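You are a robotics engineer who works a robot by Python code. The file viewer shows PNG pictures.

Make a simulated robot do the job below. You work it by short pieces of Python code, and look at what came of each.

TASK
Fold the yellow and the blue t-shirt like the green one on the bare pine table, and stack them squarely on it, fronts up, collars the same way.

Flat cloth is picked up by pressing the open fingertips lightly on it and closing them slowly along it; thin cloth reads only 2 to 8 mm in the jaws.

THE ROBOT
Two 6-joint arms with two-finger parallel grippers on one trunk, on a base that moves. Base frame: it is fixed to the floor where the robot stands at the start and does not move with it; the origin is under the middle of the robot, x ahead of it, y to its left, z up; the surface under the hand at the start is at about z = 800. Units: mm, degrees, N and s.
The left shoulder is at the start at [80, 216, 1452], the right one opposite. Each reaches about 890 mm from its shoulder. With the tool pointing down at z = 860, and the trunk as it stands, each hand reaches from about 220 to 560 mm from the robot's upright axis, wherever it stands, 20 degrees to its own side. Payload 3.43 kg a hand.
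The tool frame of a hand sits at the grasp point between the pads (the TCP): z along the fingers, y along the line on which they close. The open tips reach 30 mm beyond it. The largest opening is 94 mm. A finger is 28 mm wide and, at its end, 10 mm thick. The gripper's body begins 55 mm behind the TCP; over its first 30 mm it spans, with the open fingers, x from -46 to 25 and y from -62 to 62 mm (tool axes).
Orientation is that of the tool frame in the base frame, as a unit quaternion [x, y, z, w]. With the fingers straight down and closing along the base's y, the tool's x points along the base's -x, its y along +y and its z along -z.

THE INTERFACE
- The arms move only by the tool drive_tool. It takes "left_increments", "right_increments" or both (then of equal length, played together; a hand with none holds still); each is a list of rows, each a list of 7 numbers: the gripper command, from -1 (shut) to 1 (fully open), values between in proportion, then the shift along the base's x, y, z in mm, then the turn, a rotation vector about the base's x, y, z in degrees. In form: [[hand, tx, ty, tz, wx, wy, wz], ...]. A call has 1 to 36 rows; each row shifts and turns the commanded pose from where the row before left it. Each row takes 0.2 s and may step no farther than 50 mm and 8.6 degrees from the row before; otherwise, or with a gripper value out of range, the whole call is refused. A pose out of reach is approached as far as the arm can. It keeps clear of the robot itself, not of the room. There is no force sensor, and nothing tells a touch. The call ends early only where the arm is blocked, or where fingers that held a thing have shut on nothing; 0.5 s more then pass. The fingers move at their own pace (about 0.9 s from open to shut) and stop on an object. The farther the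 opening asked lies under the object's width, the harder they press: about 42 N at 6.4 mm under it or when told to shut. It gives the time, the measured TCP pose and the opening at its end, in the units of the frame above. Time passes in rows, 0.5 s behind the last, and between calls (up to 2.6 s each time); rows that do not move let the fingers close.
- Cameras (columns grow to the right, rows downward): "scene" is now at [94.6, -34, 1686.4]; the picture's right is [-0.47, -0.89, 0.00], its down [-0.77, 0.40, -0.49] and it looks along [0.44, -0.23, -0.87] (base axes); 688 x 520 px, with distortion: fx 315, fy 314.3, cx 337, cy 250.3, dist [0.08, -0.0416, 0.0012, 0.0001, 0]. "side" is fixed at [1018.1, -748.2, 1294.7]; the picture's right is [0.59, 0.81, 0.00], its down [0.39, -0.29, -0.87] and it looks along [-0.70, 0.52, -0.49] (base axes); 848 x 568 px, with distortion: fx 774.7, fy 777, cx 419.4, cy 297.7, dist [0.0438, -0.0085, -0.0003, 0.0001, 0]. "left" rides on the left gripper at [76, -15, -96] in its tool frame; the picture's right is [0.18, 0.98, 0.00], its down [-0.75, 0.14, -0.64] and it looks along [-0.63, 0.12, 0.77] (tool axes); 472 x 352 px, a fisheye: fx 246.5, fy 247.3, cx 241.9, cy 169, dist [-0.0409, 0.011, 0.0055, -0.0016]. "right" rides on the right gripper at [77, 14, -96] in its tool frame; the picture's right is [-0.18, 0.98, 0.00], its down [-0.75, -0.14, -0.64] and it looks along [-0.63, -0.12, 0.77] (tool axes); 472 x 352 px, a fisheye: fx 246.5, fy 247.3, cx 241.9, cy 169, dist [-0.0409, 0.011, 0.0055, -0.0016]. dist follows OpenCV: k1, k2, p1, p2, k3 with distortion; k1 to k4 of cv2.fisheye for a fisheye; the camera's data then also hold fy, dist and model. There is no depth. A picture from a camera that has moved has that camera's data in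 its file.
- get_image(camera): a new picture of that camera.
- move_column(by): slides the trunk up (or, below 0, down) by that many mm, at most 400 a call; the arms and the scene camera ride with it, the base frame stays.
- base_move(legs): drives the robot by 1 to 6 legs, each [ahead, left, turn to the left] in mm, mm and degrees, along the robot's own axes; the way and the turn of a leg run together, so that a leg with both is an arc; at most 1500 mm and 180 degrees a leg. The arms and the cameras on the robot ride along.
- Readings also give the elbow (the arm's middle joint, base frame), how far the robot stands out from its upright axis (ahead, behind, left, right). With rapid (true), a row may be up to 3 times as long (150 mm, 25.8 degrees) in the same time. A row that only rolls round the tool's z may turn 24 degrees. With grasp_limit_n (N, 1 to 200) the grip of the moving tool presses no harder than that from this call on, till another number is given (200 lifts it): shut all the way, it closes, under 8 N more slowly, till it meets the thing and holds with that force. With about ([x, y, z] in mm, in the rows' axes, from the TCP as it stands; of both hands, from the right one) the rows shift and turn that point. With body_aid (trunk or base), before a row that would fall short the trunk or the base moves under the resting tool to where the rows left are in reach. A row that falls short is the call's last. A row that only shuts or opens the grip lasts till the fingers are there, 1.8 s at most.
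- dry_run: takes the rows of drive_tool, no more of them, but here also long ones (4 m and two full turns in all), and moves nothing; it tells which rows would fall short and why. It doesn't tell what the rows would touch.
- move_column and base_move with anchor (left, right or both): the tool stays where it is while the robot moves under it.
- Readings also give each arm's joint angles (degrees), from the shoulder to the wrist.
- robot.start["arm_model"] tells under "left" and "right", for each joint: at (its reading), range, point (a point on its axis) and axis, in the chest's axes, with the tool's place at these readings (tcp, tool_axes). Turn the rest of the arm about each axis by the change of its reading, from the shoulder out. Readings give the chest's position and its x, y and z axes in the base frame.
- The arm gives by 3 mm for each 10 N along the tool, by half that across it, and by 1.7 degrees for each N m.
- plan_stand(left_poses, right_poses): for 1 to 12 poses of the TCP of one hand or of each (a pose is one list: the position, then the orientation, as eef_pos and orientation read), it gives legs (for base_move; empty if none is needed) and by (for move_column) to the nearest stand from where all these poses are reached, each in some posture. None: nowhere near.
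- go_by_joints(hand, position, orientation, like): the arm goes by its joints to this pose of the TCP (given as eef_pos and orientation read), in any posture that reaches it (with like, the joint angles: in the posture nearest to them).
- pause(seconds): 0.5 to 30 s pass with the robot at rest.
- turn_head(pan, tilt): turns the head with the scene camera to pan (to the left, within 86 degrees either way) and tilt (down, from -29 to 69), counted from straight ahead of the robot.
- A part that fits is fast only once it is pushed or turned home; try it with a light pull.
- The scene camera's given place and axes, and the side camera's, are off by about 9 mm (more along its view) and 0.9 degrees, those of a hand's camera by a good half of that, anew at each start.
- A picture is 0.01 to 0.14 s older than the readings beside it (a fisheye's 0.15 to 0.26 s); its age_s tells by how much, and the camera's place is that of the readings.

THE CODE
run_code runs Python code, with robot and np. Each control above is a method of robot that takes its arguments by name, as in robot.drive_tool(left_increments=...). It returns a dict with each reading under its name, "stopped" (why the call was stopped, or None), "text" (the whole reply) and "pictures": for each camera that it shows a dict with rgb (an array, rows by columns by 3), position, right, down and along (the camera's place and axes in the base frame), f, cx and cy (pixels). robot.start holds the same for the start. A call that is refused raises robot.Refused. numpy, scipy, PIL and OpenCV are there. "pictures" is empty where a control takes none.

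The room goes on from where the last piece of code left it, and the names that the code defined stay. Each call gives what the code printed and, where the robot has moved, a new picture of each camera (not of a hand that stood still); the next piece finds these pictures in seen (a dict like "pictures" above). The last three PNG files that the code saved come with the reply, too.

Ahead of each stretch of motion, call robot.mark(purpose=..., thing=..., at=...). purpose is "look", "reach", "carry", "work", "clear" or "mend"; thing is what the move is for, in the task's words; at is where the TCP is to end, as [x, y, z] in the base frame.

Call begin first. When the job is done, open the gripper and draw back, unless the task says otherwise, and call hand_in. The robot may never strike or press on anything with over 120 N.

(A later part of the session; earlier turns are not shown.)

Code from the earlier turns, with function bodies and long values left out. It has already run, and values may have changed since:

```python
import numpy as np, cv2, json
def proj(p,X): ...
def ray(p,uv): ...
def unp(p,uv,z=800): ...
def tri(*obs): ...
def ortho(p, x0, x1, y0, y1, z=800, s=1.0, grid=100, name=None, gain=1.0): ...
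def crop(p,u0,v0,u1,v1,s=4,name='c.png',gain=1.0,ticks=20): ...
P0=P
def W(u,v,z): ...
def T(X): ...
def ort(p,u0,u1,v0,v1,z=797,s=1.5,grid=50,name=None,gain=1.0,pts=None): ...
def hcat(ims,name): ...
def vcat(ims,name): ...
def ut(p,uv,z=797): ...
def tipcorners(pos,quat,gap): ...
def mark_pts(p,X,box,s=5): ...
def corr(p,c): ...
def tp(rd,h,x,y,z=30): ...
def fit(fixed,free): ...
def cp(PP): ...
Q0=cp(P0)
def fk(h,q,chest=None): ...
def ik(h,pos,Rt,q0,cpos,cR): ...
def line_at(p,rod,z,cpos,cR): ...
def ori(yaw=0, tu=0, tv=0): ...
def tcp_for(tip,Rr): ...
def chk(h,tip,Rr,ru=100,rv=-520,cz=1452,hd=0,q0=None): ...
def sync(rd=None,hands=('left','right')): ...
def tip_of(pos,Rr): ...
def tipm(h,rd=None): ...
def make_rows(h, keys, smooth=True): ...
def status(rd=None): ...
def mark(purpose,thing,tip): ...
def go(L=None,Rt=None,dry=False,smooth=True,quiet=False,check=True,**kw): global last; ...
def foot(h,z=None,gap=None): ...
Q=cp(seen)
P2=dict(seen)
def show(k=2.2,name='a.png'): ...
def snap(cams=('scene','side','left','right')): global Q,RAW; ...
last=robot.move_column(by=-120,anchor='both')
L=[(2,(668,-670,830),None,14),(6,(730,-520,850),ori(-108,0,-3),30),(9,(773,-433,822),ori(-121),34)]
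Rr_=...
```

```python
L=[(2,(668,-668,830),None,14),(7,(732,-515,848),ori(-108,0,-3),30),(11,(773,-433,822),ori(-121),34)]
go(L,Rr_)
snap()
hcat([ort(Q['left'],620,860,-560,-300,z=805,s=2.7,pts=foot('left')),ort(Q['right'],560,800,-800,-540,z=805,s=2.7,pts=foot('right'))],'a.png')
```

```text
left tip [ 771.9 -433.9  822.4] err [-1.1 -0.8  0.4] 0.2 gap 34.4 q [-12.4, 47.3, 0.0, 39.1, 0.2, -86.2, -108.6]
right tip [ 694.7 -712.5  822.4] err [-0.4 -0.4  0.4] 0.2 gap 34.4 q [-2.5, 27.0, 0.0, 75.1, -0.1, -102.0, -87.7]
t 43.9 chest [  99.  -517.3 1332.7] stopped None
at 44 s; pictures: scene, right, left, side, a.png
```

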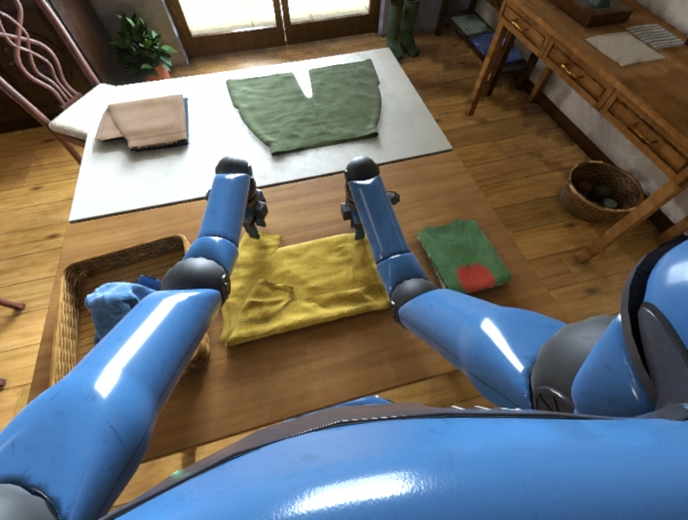

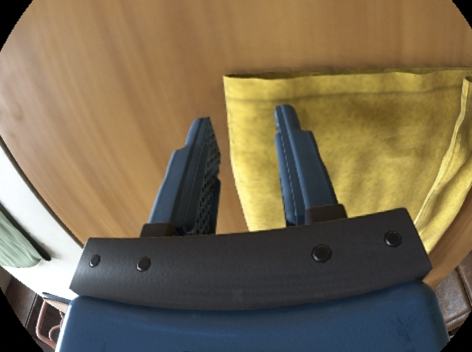

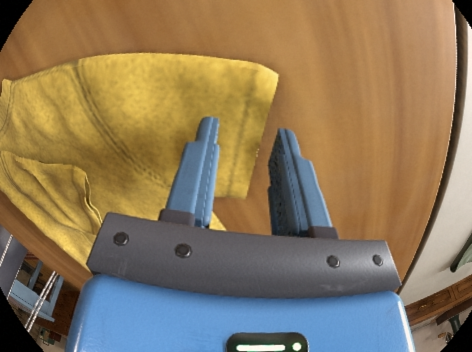

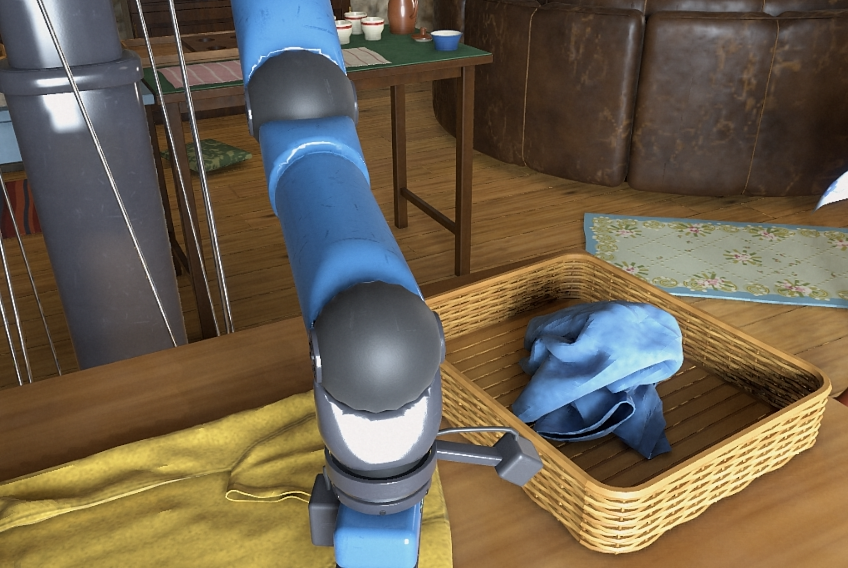

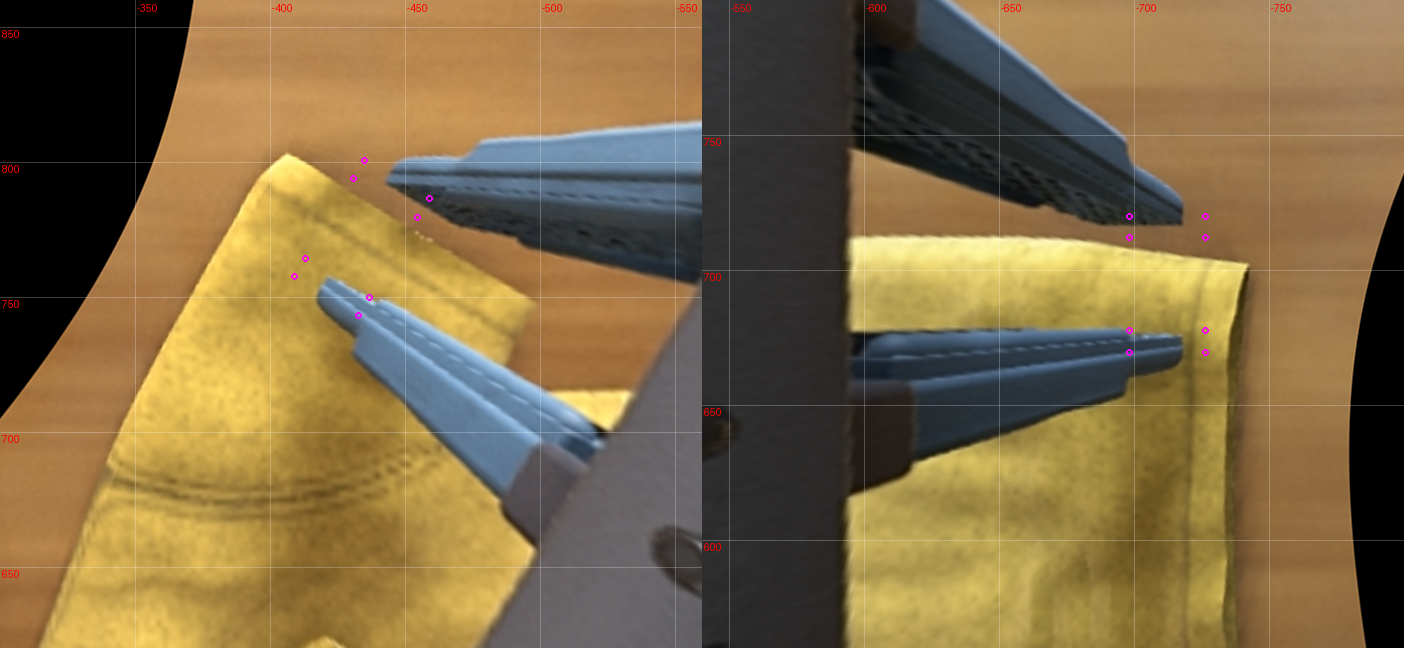

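```python
mark('reach','yellow t-shirt',(761,-426,801))
L=[(2,(774,-433,806),None,34),(3,(774,-433,800.5),None,34),(4,(774,-433,800.5),None,30),(7,(766,-428.5,800.5),None,13),(8,(763,-426.5,800.5),None,0),(9,(761.5,-425.7,800.5),None,0),(10,None,None,0)]
Rr_=[(2,(695,-713,806),None,34),(3,(695,-713,800.5),None,34),(4,(695,-713,800.5),None,30),(7,(686,-713,800.5),None,13),(8,(683,-713,800.5),None,0),(9,(681,-713,800.5),None,0),(10,None,None,0)]
go(L,Rr_,smooth=False)
if min(last['left_finger_gap'],last['right_finger_gap'])>1.5:
    mark('work','yellow t-shirt',(745,-425,850))
    go([(3,(745,-425,850),ori(-112,6),0)],[(3,(674,-713,820),ori(90,6),0)])
snap()
def show(k=2.4,name='a.png'):
    hcat([crop(Q['left'],110,20,380,250,s=k,name=None,gain=1.1),crop(Q['right'],110,20,380,250,s=k,name=None,gain=1.1)],name)
show()
```

```text
left tip [ 761.1 -427.2  802.3] err [-0.5 -1.4  1.8] 0.3 gap 4.0 q [-12.0, 44.7, 0.0, 40.5, 0.1, -85.0, -109.0]
right tip [ 680.6 -712.9  802.3] err [-0.4  0.1  1.8] 0.1 gap 3.6 q [-2.5, 24.4, 0.0, 75.8, -0.1, -100.0, -87.7]
t 51.4 chest [  98.7 -517.3 1332.7] stopped None
left tip [ 744.  -425.8  851. ] err [-1.1 -0.8  1. ] 0.4 gap 4.0 q [-12.8, 34.3, 0.0, 67.9, -1.4, -96.0, -99.5]
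right tip [ 673.3 -713.2  819.8] err [-0.5 -0.2 -0.2] 0.2 gap 3.6 q [-2.5, 19.5, 0.0, 86.3, -0.2, -99.9, -87.7]
t 52.4 chest [  99.1 -517.2 1332.6] stopped None
at 53 s; pictures: scene, right, left, side, a.png
```

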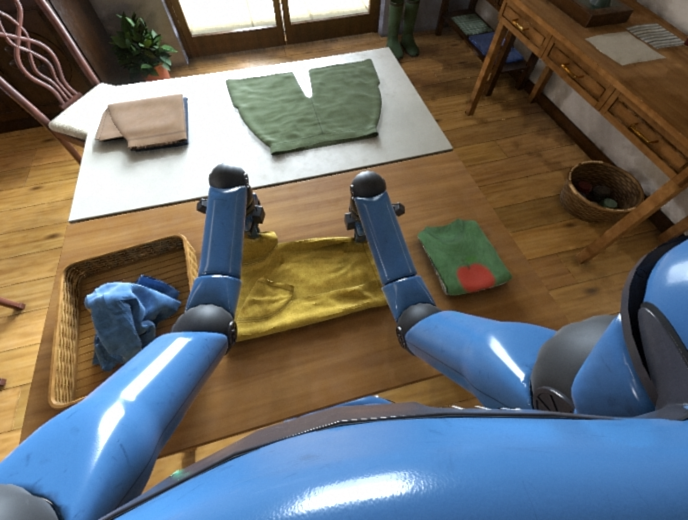

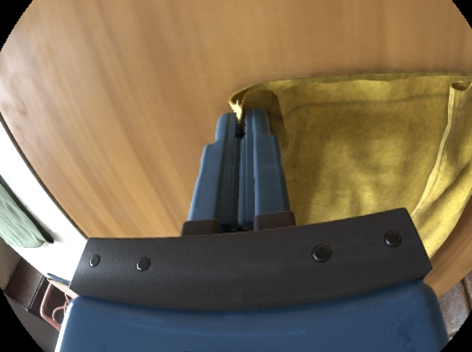

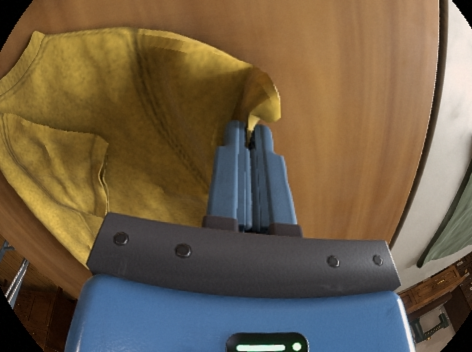

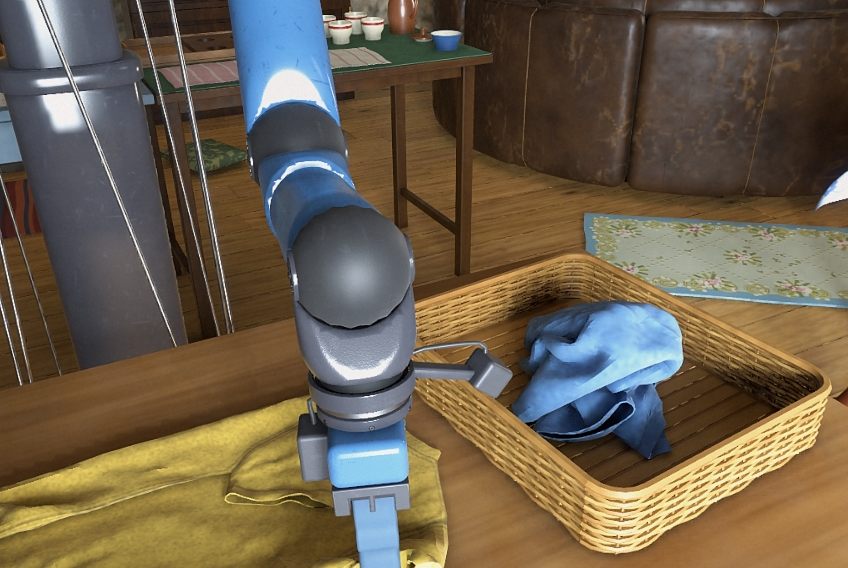

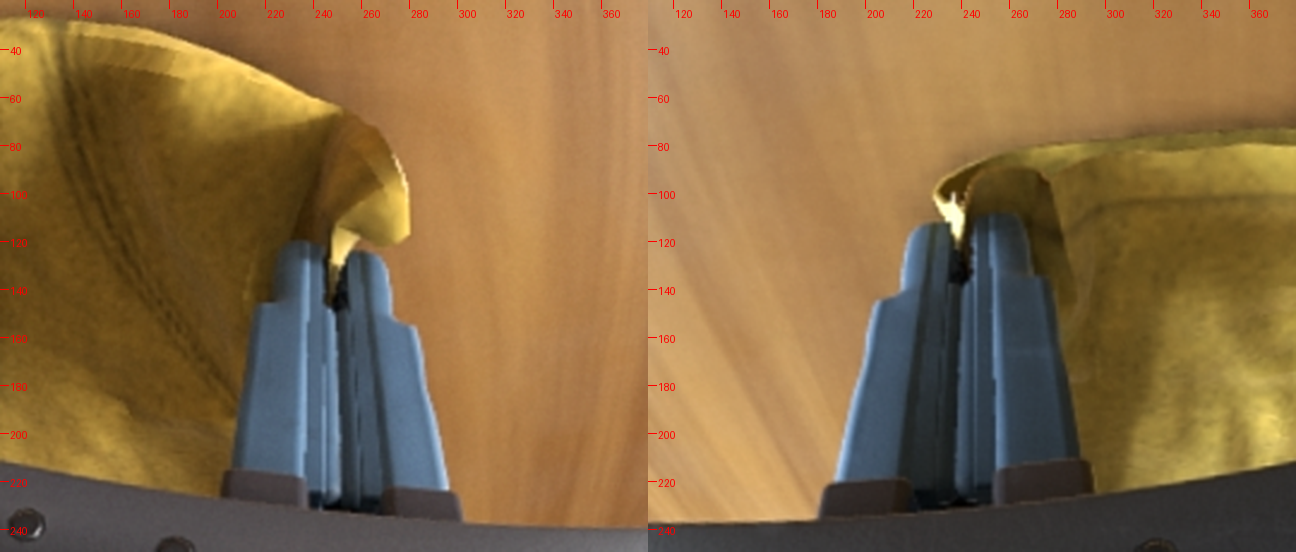

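```python
def lean(yaw,ang,d):
    d=np.array(d,float); d/=np.linalg.norm(d); return ori(yaw,ang*d[0],ang*d[1])
mark('work','yellow t-shirt',(530,-425,822))
L=[(2,(705,-425,888),lean(-104,14,(1,-.2)),0),(5,(638,-425,905),lean(-88,24,(1,0)),0),(8,(565,-425,875),lean(-72,35,(1,.3)),0),(11,(530,-425,824),lean(-62,45,(1,.5)),0)]
Rr_=[(2,(660,-713,834),ori(90,14),0),(5,(638,-713,840),ori(90,24),0),(8,(613,-713,832),ori(90,35),0),(11,(601,-713,817),ori(90,45),0)]
go(L,Rr_)
snap()
ort(Q['scene'],400,850,-850,-250,z=808,s=2,name='a.png')
```

```text
left tip [ 529.5 -425.9  825. ] err [-0.6 -0.8  0.9] 0.3 gap 3.6 q [-44.5, -11.7, 0.0, 111.9, -42.4, -84.2, -19.5]
right tip [ 600.6 -713.1  817.1] err [-0.5 -0.2 -0. ] 0.3 gap 3.2 q [-4.6, -15.9, 0.0, 114.0, -4.0, -53.0, -84.5]
t 55.2 chest [  98.8 -517.3 1332.7] stopped None
at 56 s; pictures: scene, right, left, side, a.png
```

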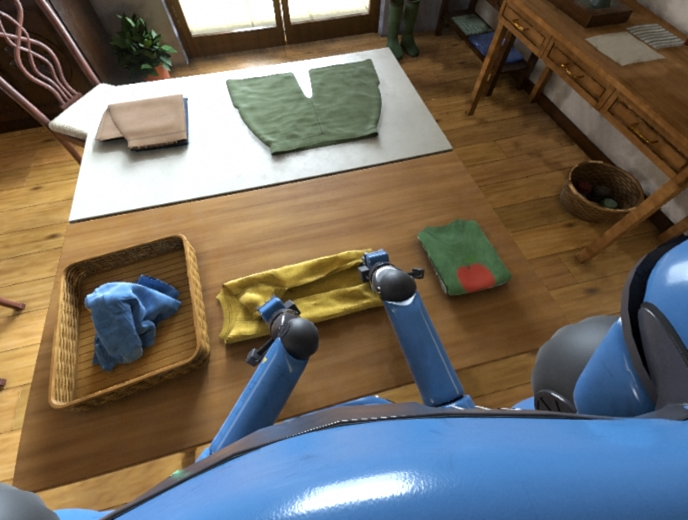

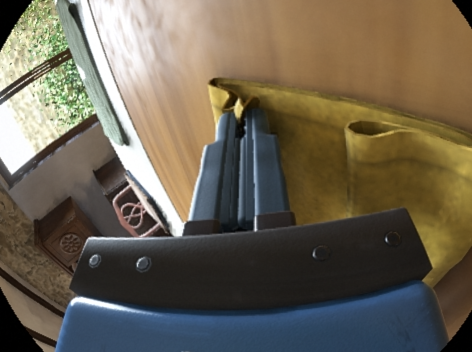

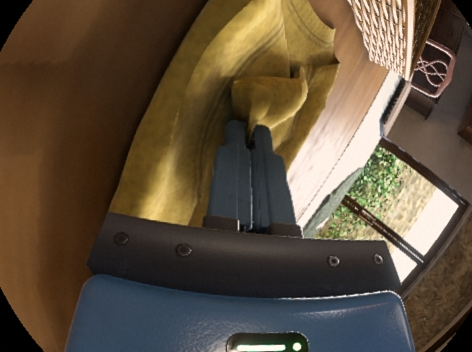

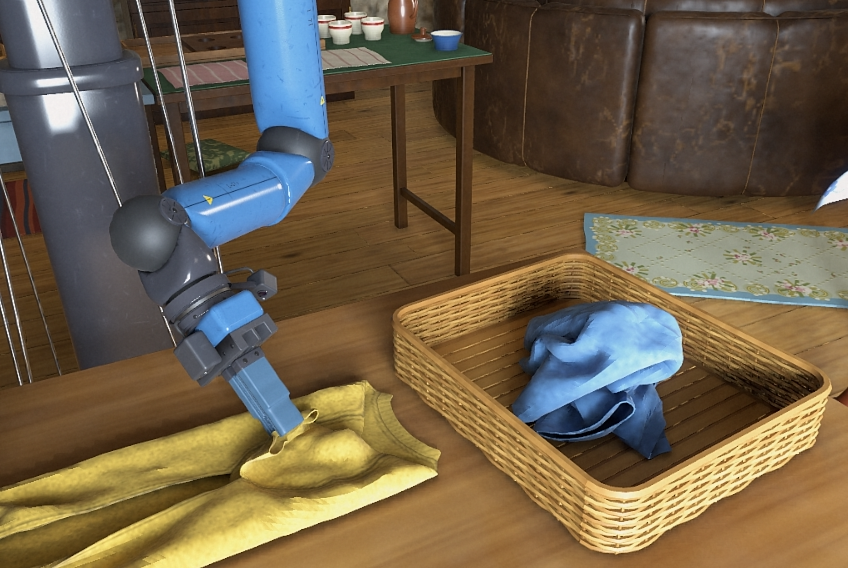

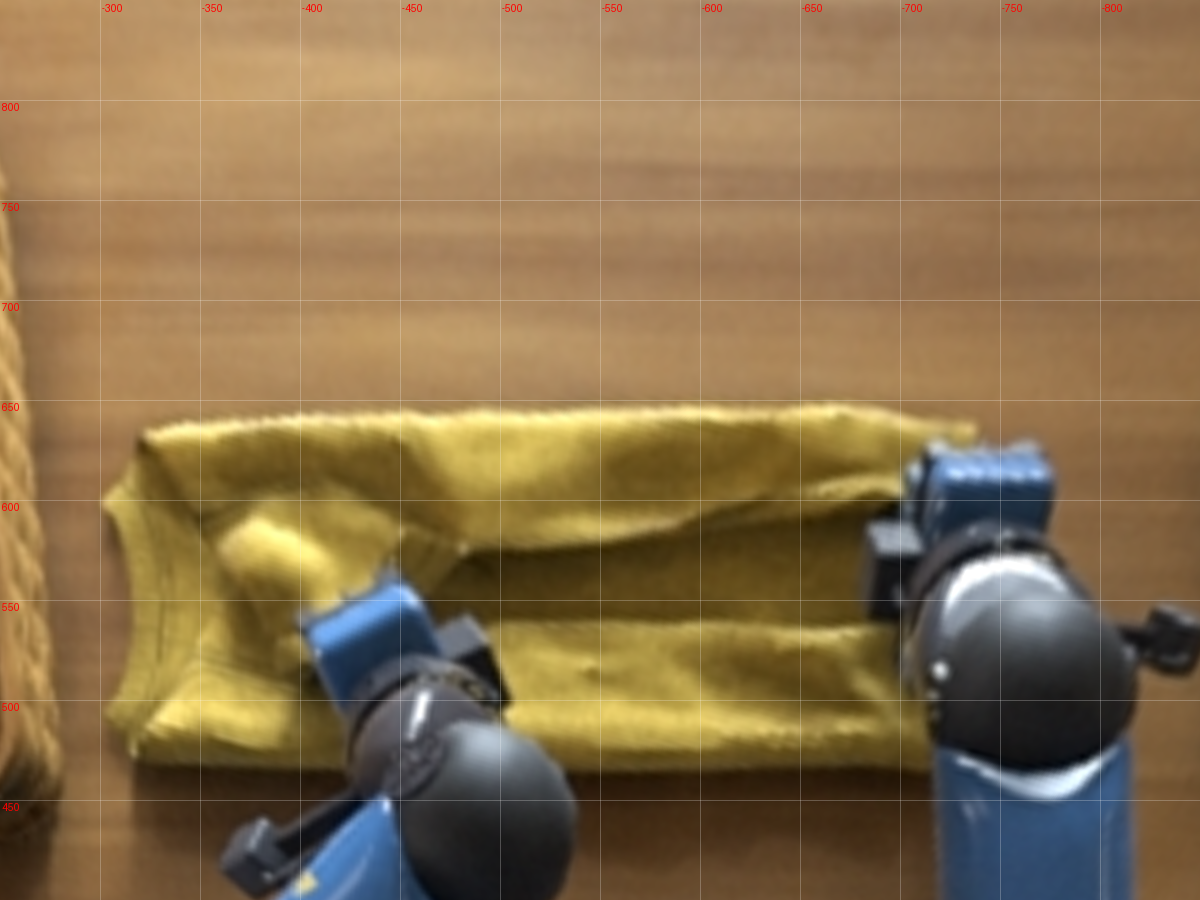

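```python
mark('work','yellow t-shirt',(514,-428,820))
go([(3,(513,-430,821),None,0)],[(3,(597,-713,816),None,0)],quiet=True)
mark('clear','yellow t-shirt',(440,-440,880))
L=[(2,(511,-431,823),None,20),(5,(485,-440,828),None,24),(9,(440,-440,885),lean(-75,25,(1,.3)),36)]
Rr_=[(2,(595,-713,818),None,20),(5,(570,-713,825),None,24),(9,(520,-760,880),ori(90,25),36)]
go(L,Rr_)
snap()
ort(Q['scene'],400,850,-850,-250,z=810,s=2,name='a.png')
crop(Q['side'],0,350,460,568,s=3,name='b.png')
```

```text
left tip [ 439.3 -441.6  885.4] err [-0.8 -1.5  0.4] 0.3 gap 35.6 q [-45.4, -15.2, 0.0, 134.9, -22.7, -106.0, -38.8]
right tip [ 520.3 -761.2  880.4] err [ 0.2 -1.3  0.3] 0.3 gap 36.0 q [6.7, -14.1, 0.0, 133.0, 3.1, -93.9, -96.0]
t 59.5 chest [  99.  -517.3 1332.7] stopped None
at 60 s; pictures: scene, right, left, side, a.png, b.png
```

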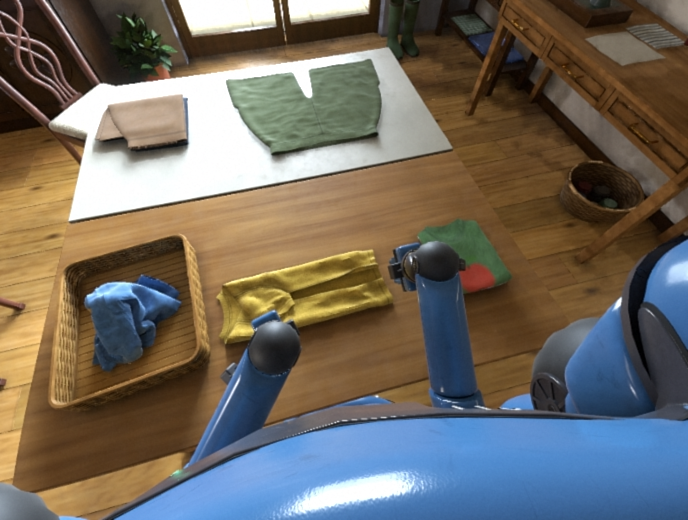

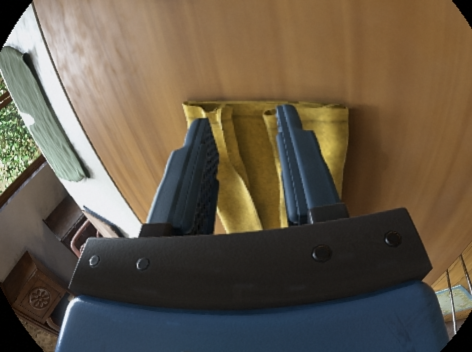

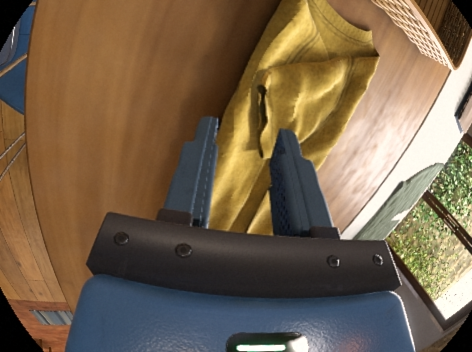

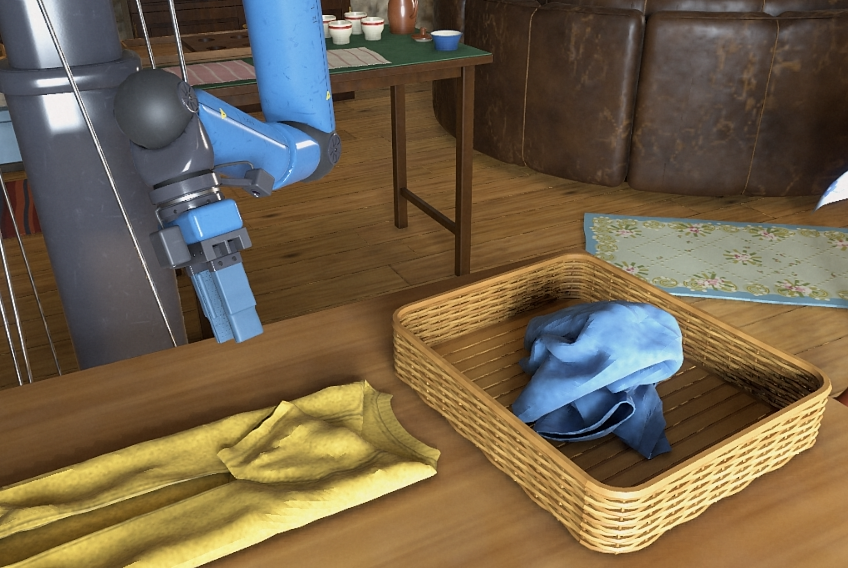

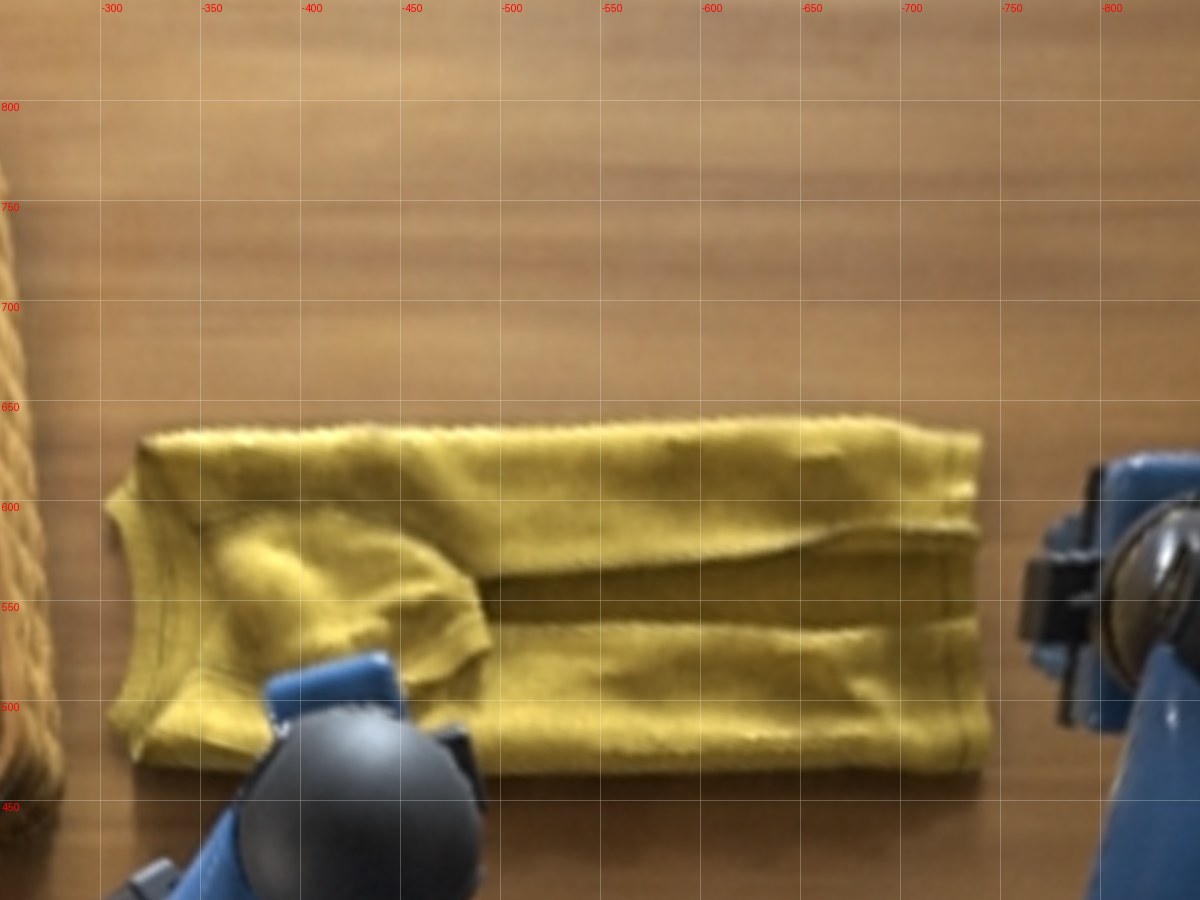

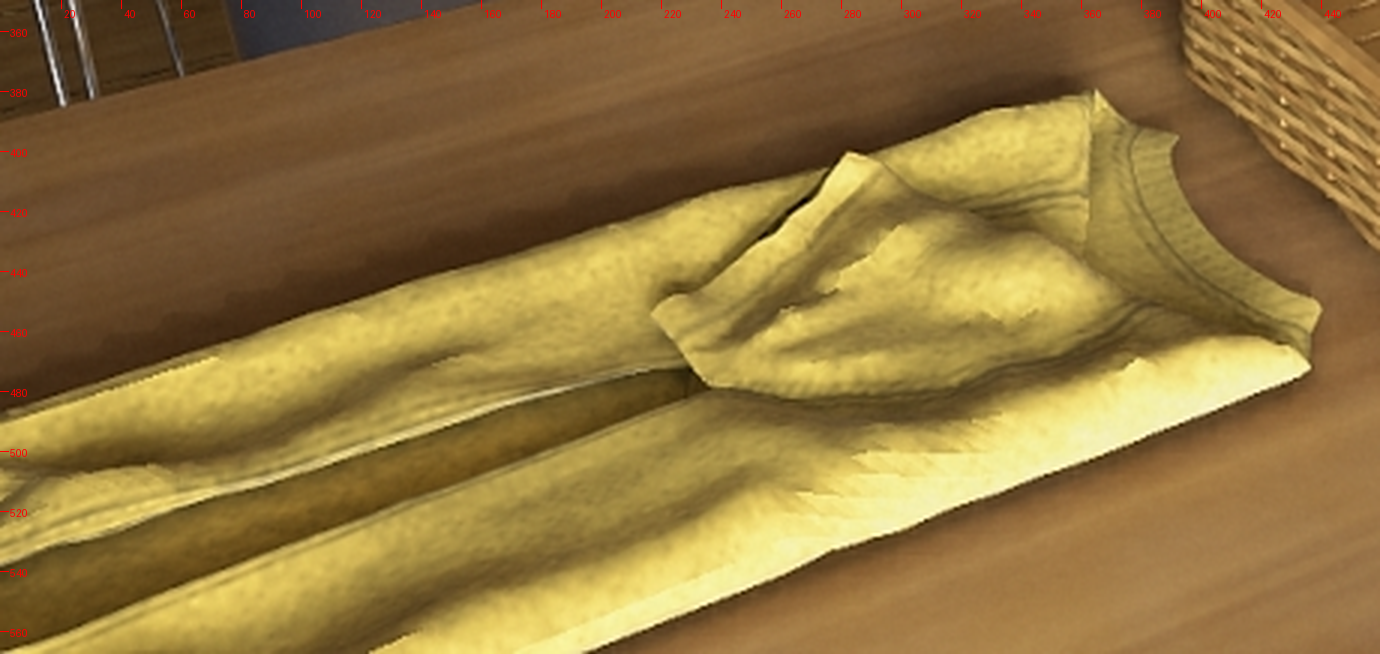

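```python
import os
print(os.listdir('.'))
hcat([crop(P0['scene'],260,320,460,400,s=4,name=None,gain=1.3),crop(RAW['scene'],300,370,420,440,s=4,name=None,gain=1.3)],'a.png')
hcat([crop(P2['left'],0,0,160,352,s=2.5,name=None,gain=1.5),crop(P2['right'],340,0,472,352,s=2.5,name=None,gain=1.5),crop(RAW['left'],0,0,100,352,s=2.5,name=None,gain=1.5)],'b.png')
```

```text
['now.json', '.link', '.new', 'a.png', '.mark', 'c.png', '.shown', 'printed.txt', 'pics', 'b.png']
at 60 s; pictures: a.png, b.png
```

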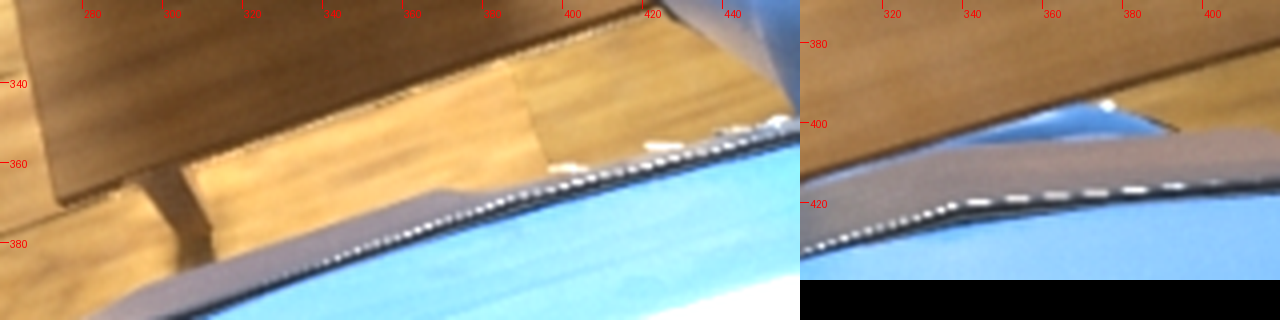

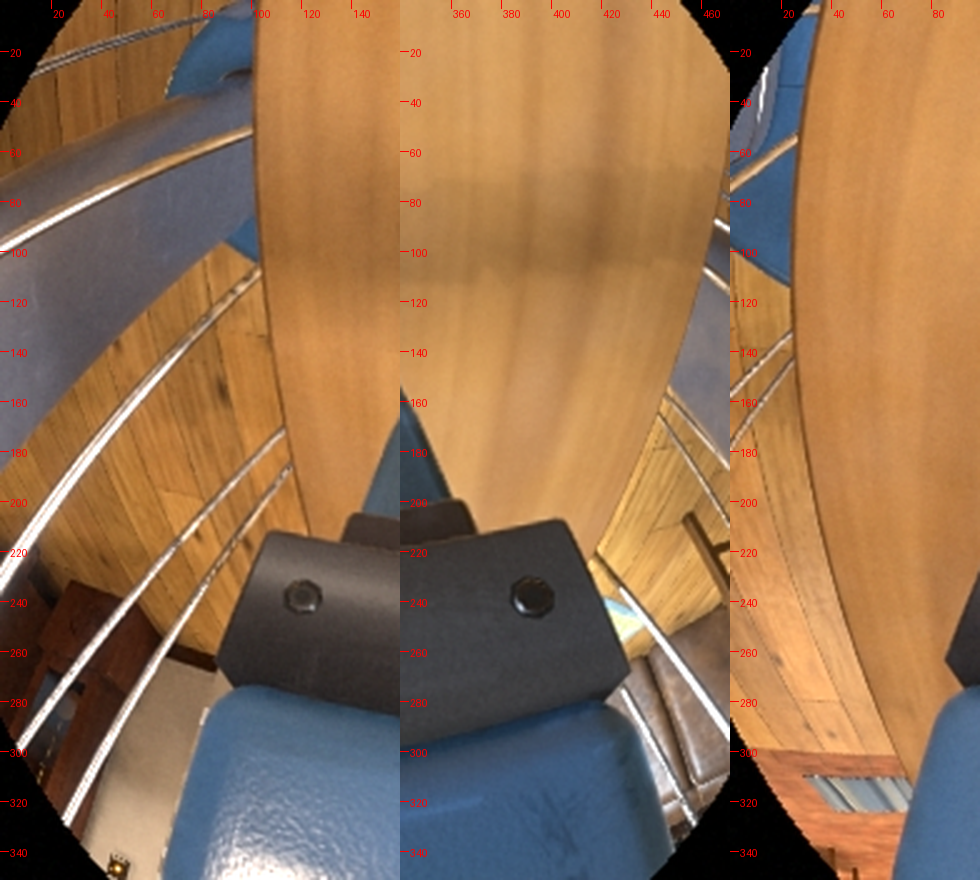

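```python
print('leg foot',ut(Q0['scene'],[(304,379),(312,376)],0),'table corner',ut(Q0['scene'],[(274.5,370)],800))
for z in(150,250,350):
    print(z,'base corner',ut(Q['scene'],[(375,394.5),(393,402),(336,404)],z), ut(Q['left'],[(24,114),(0,96)],z), ut(cp(P2)['left'],[(66,37),(84,8),(89,96),(102,104)],z))
```

```text
leg foot [[354.7  95.1   0. ]
 [355.3  53.6   0. ]] table corner [[278.4 111.2 800. ]]
150 base corner [[ 336.3 -712.2  150. ]
 [ 292.9 -773.8  150. ]
 [ 342.6 -549.1  150. ]] [[  45.4 -831.9  150. ]
 [ -62.2 -766.5  150. ]] [[-263.4 -485.6  150. ]
 [-175.6 -380.2  150. ]
 [-168.  -733.3  150. ]
 [-107.4 -765.4  150. ]]
250 base corner [[ 326.7 -699.7  250. ]
 [ 286.2 -757.1  250. ]
 [ 332.5 -548.   250. ]] [[  81.8 -778.7  250. ]
 [ -13.  -720.9  250. ]] [[-184.3 -468.   250. ]
 [-107.3 -375.8  250. ]
 [-100.7 -684.8  250. ]
 [ -47.7 -712.9  250. ]]
350 base corner [[ 316.9 -687.3  350. ]
 [ 279.5 -740.3  350. ]
 [ 322.3 -547.   350. ]] [[ 118.2 -725.3  350. ]
 [  36.2 -675.5  350. ]] [[-105.  -450.5  350. ]
 [ -39.1 -371.4  350. ]
 [ -33.5 -636.3  350. ]
 [  12.  -660.3  350. ]]
at 60 s; pictures: none, as the robot has not moved
```

```python
mark('reach','yellow t-shirt',(551,-360,805))
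L=[(4,(520,-375,862),ori(-86,10),80),(6,(551,-360,835),ori(-90),90),(8,(551,-360,810),None,90),(9,(551,-360,805),None,90)]
Rr_=[(4,(548,-725,850),ori(90,8),80),(6,(552,-714,828),ori(90),90),(8,(552,-714,809),None,90),(9,(552,-714,803.5),None,90)]
go(L,Rr_)
```

```text
left tip [ 549.7 -361.   805.8] err [-1.4 -0.9  0.8] 0.4 gap 90.0 q [-8.8, 4.0, 0.0, 104.7, 0.2, -108.6, -81.2]
right tip [ 552.3 -714.8  805.2] err [ 0.2 -0.8  1.7] 0.1 gap 90.4 q [-2.9, 3.9, 0.0, 104.7, 0.1, -108.5, -87.2]
t 61.7 chest [  98.2 -517.  1332.8] stopped None
at 62 s; pictures: scene, right, left, side
```

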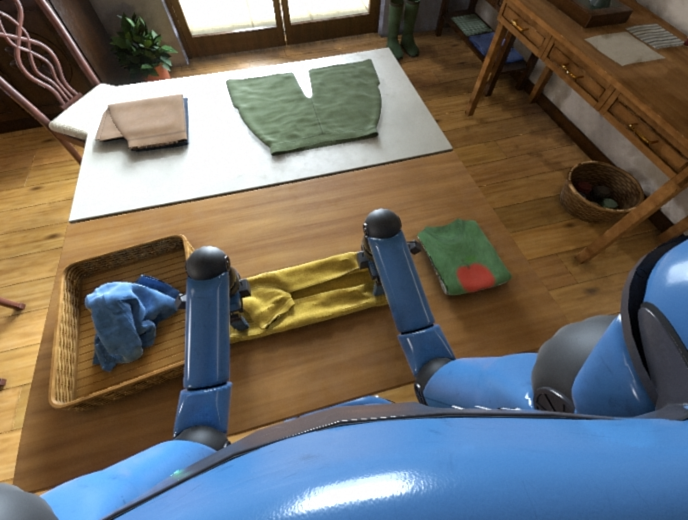

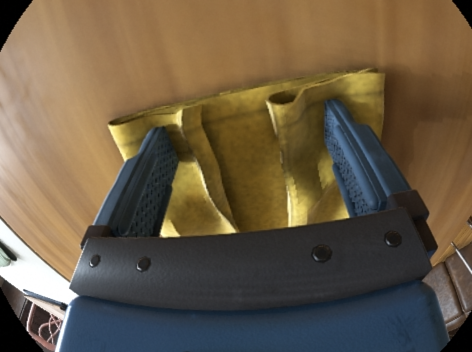

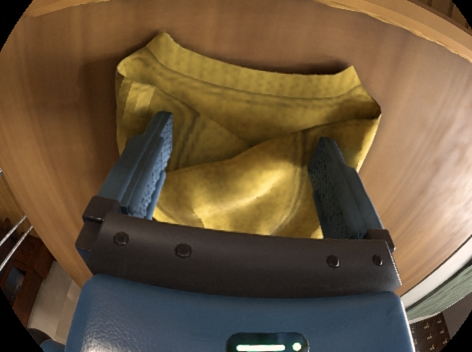

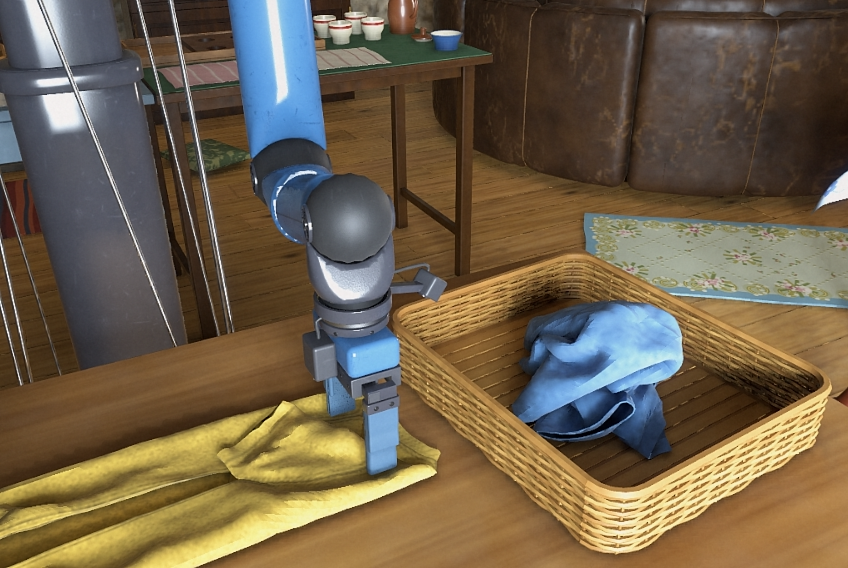

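```python
def swing(pL,pR,c1,ang,n,yawL,yawR,zL,zR,stretch=2):
    pL=np.array(pL,float); pR=np.array(pR,float); c0=(pL+pR)/2; d=(pL-pR)/2; L=[];Rr=[]
    for i in range(1,n+1):
        s=i/n; s=s*s*(3-2*s)*.5+s*.5; a=np.radians(ang*s); M=np.array([[np.cos(a),-np.sin(a)],[np.sin(a),np.cos(a)]])
        c=c0+(np.array(c1)-c0)*s; dd=M@d*(1+stretch/2/np.linalg.norm(d)*min(1,3*s))
        L.append((i,(*(c+dd),zL),ori(yawL+ang*s),None)); Rr.append((i,(*(c-dd),zR),ori(yawR+ang*s),None))
    return L,Rr
L,Rr_=swing((551,-360),(552,-714),(570,-570),70,14,-90,90,804.3,803.7)
mark('work','yellow t-shirt',L[-1][1])
go(L,Rr_,smooth=False)
snap()
ort(Q['scene'],280,850,-850,-250,z=810,s=1.7,name='a.png')
```

```text
left tip [ 401.4 -511.3  805.3] err [-1.3 -1.8  1. ] 0.4 gap 90.0 q [-43.5, -6.9, 0.0, 116.5, -0.4, -109.5, 23.4]
right tip [ 738.4 -631.3  805.1] err [ 1.1 -0.9  1.4] 0.3 gap 90.0 q [-10.4, 37.9, 0.0, 53.5, 0.0, -91.6, -149.6]
t 64.9 chest [  98.7 -517.2 1332.7] stopped None
at 65 s; pictures: scene, right, left, side, a.png
```

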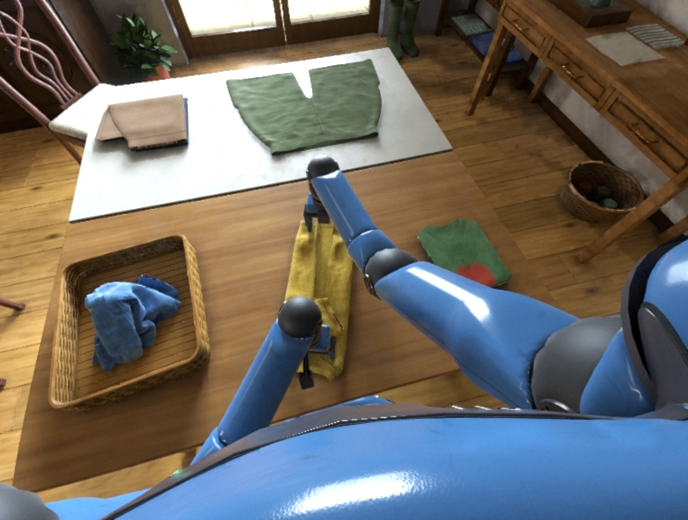

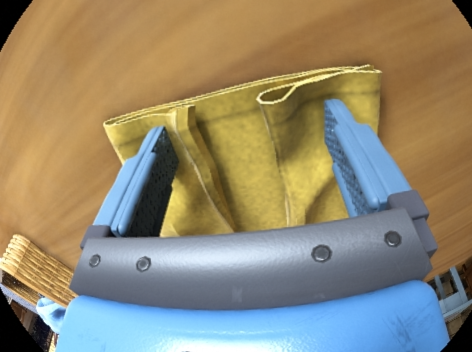

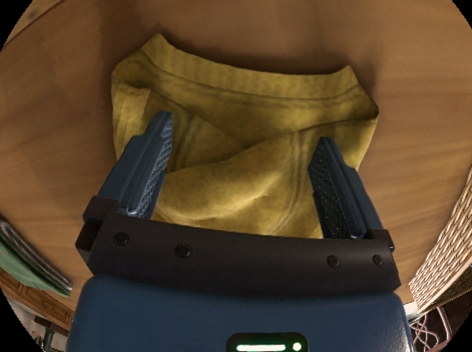

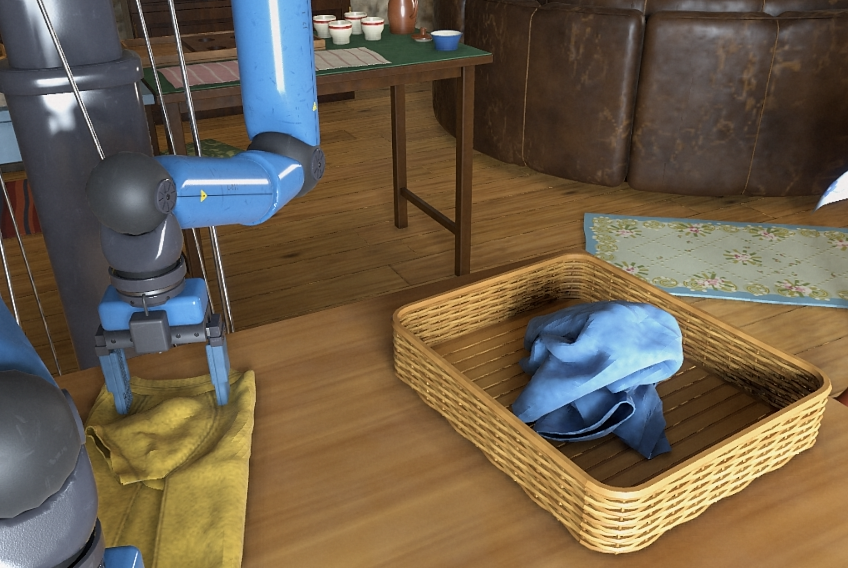

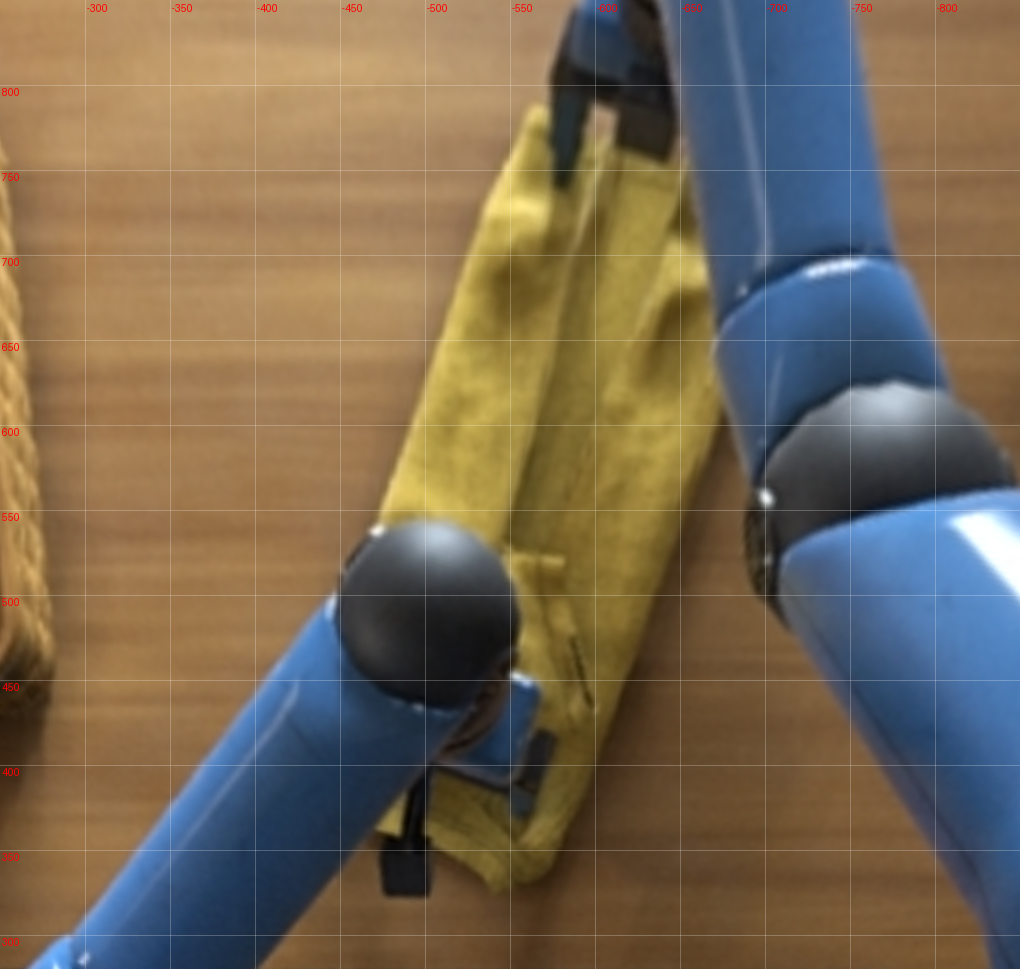

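```python
ort(Q['left'],290,490,-620,-390,z=806,s=5,name='a.png',gain=1.5,grid=20)
print(ut(Q['left'],[(158,33),(111,72),(349,65),(379,113)],805))
```

```text
[[ 326.4 -543.5  805. ]
 [ 339.  -577.8  805. ]
 [ 359.6 -446.3  805. ]
 [ 392.1 -423.4  805. ]]
at 65 s; pictures: a.png
```

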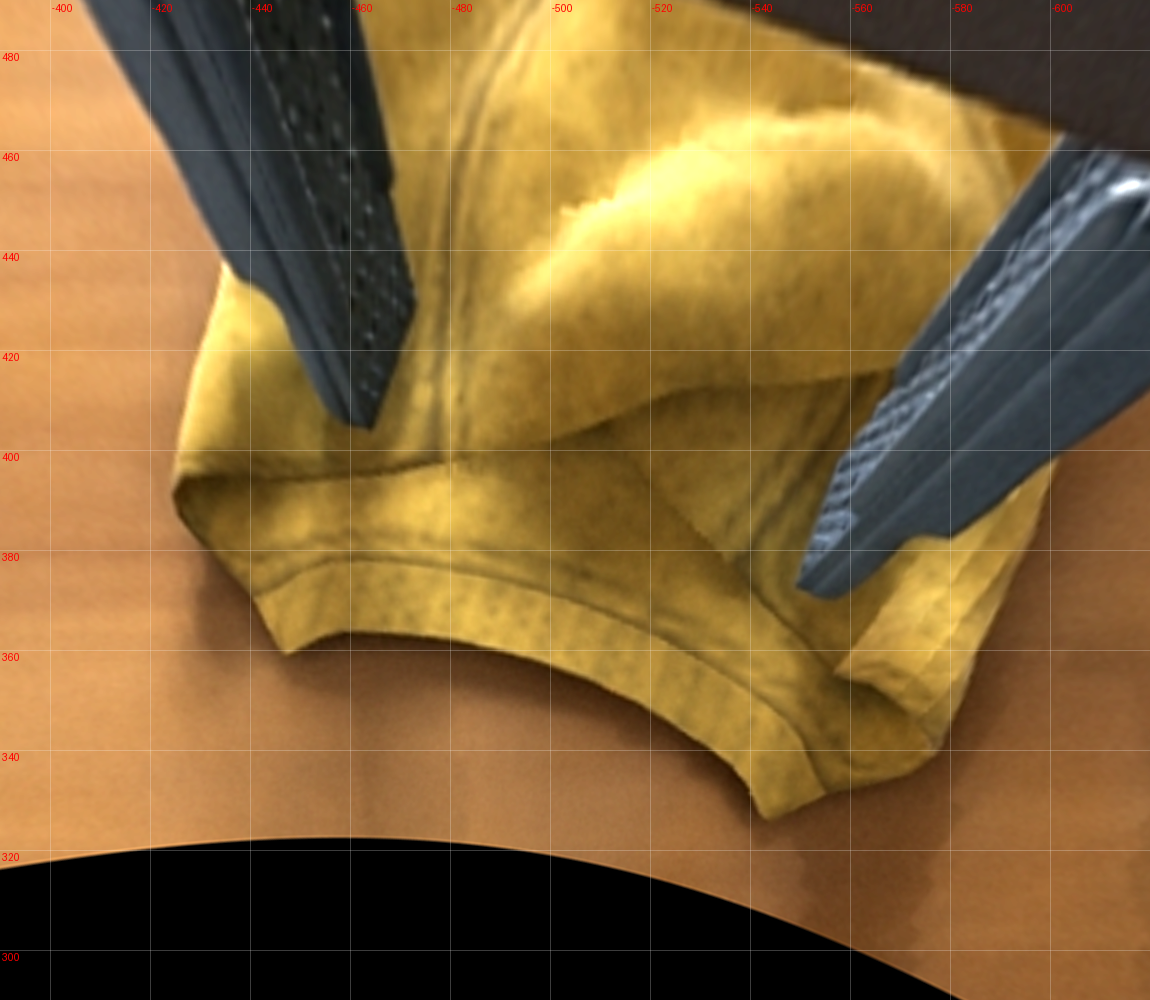

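```python
def frame(ang):
    a=np.array([np.cos(np.radians(ang)),np.sin(np.radians(ang))]); b=np.array([-a[1],a[0]])
    return lambda x,y,z:(*(x*a+y*b).round(1),z)
F=frame(-20)
mark('reach','yellow t-shirt',F(510.5,-281,825))
last=robot.move_column(by=120); sync(); status()
L=[(6,F(505,-283,880),ori(-70),60),(12,F(510.5,-281,826),ori(-110),47)]
Rr_=[(6,(520,-625,895),ori(115),60),(10,F(515,-420,855),ori(80),50),(13,F(510.5,-413,826),ori(70),47)]
go(L,Rr_)
snap()
hcat([ort(Q['left'],290,490,-620,-390,z=806,s=3,gain=1.3,grid=20,pts=foot('left')),ort(Q['right'],290,490,-620,-390,z=806,s=3,gain=1.3,grid=20,pts=foot('right'))],'a.png')
```

```text
left tip [ 401.1 -510.6  924.4] err [0. 0. 0.] 0.0 gap 90.0 q [-43.4, -7.0, 0.0, 116.6, -0.4, -109.6, 23.2]
right tip [ 737.5 -631.6  923.6] err [0. 0. 0.] 0.0 gap 90.4 q [-10.4, 37.6, 0.0, 53.9, 0.0, -91.7, -149.5]
t 66.9 chest [  99.  -517.2 1451.9] stopped None
Traceback (most recent call last):
  File "code39", line 10, in <module>
    go(L,Rr_)
    ~~^^^^^^^
  File "code15", line 15, in go
    rd=robot.drive_tool(**a,**kw); last=rd
Refused: row 7 steps farther than a row can; nothing moved
at 67 s; pictures: scene, right, left, side
```

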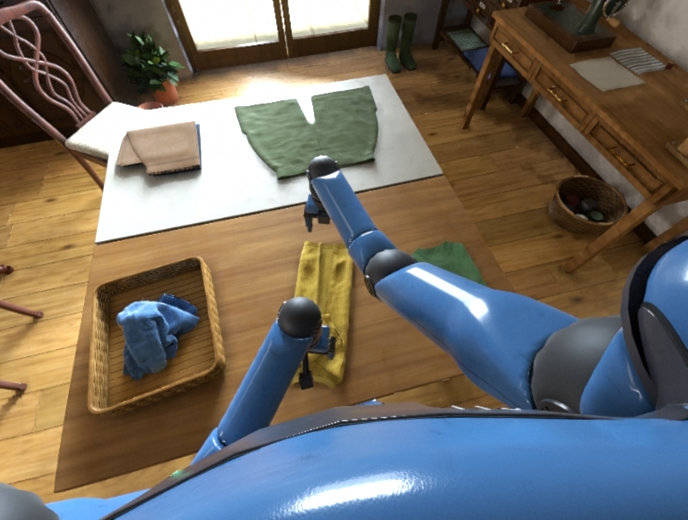

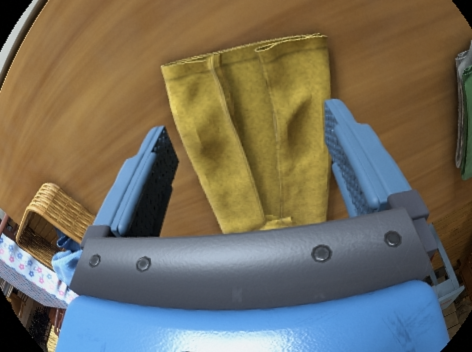

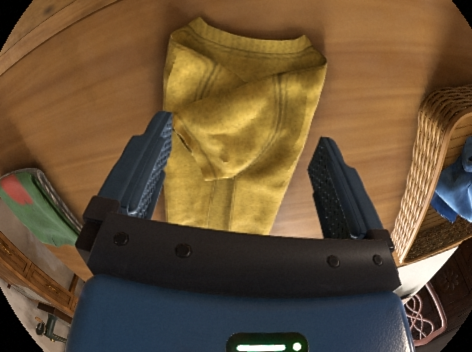

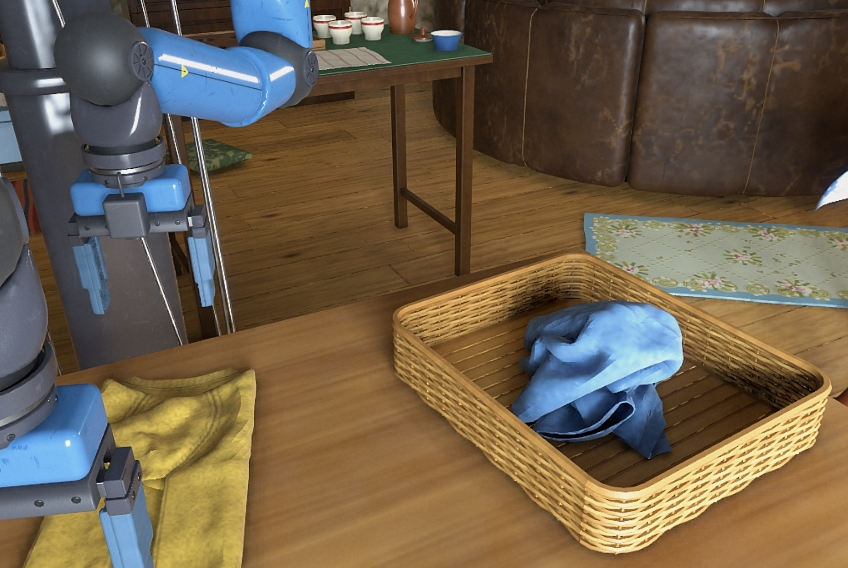

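```python
L=[(7,F(505,-283,880),ori(-70),60),(13,F(510.5,-281,826),ori(-110),47)]
Rr_=[(6,(535,-628,895),ori(118),60),(12,F(518,-420,852),ori(78),50),(15,F(510.5,-413,826),ori(70),47)]
go(L,Rr_)
snap()
hcat([ort(Q['left'],290,490,-620,-390,z=806,s=3,gain=1.3,grid=20,pts=foot('left')),ort(Q['right'],290,490,-620,-390,z=806,s=3,gain=1.3,grid=20,pts=foot('right'))],'a.png')
```

```text
left tip [ 383.9 -438.6  826.4] err [0.4 0.2 0.4] 0.3 gap 46.0 q [-33.5, -17.1, 0.0, 107.8, 0.1, -90.9, -76.1]
right tip [ 338.7 -563.2  826.3] err [ 0.2 -0.3  0.3] 0.5 gap 46.4 q [-47.0, -19.0, 0.0, 109.2, -0.2, -90.4, -23.4]
t 70.7 chest [  99.  -517.3 1451.8] stopped None
at 71 s; pictures: scene, right, left, side, a.png
```

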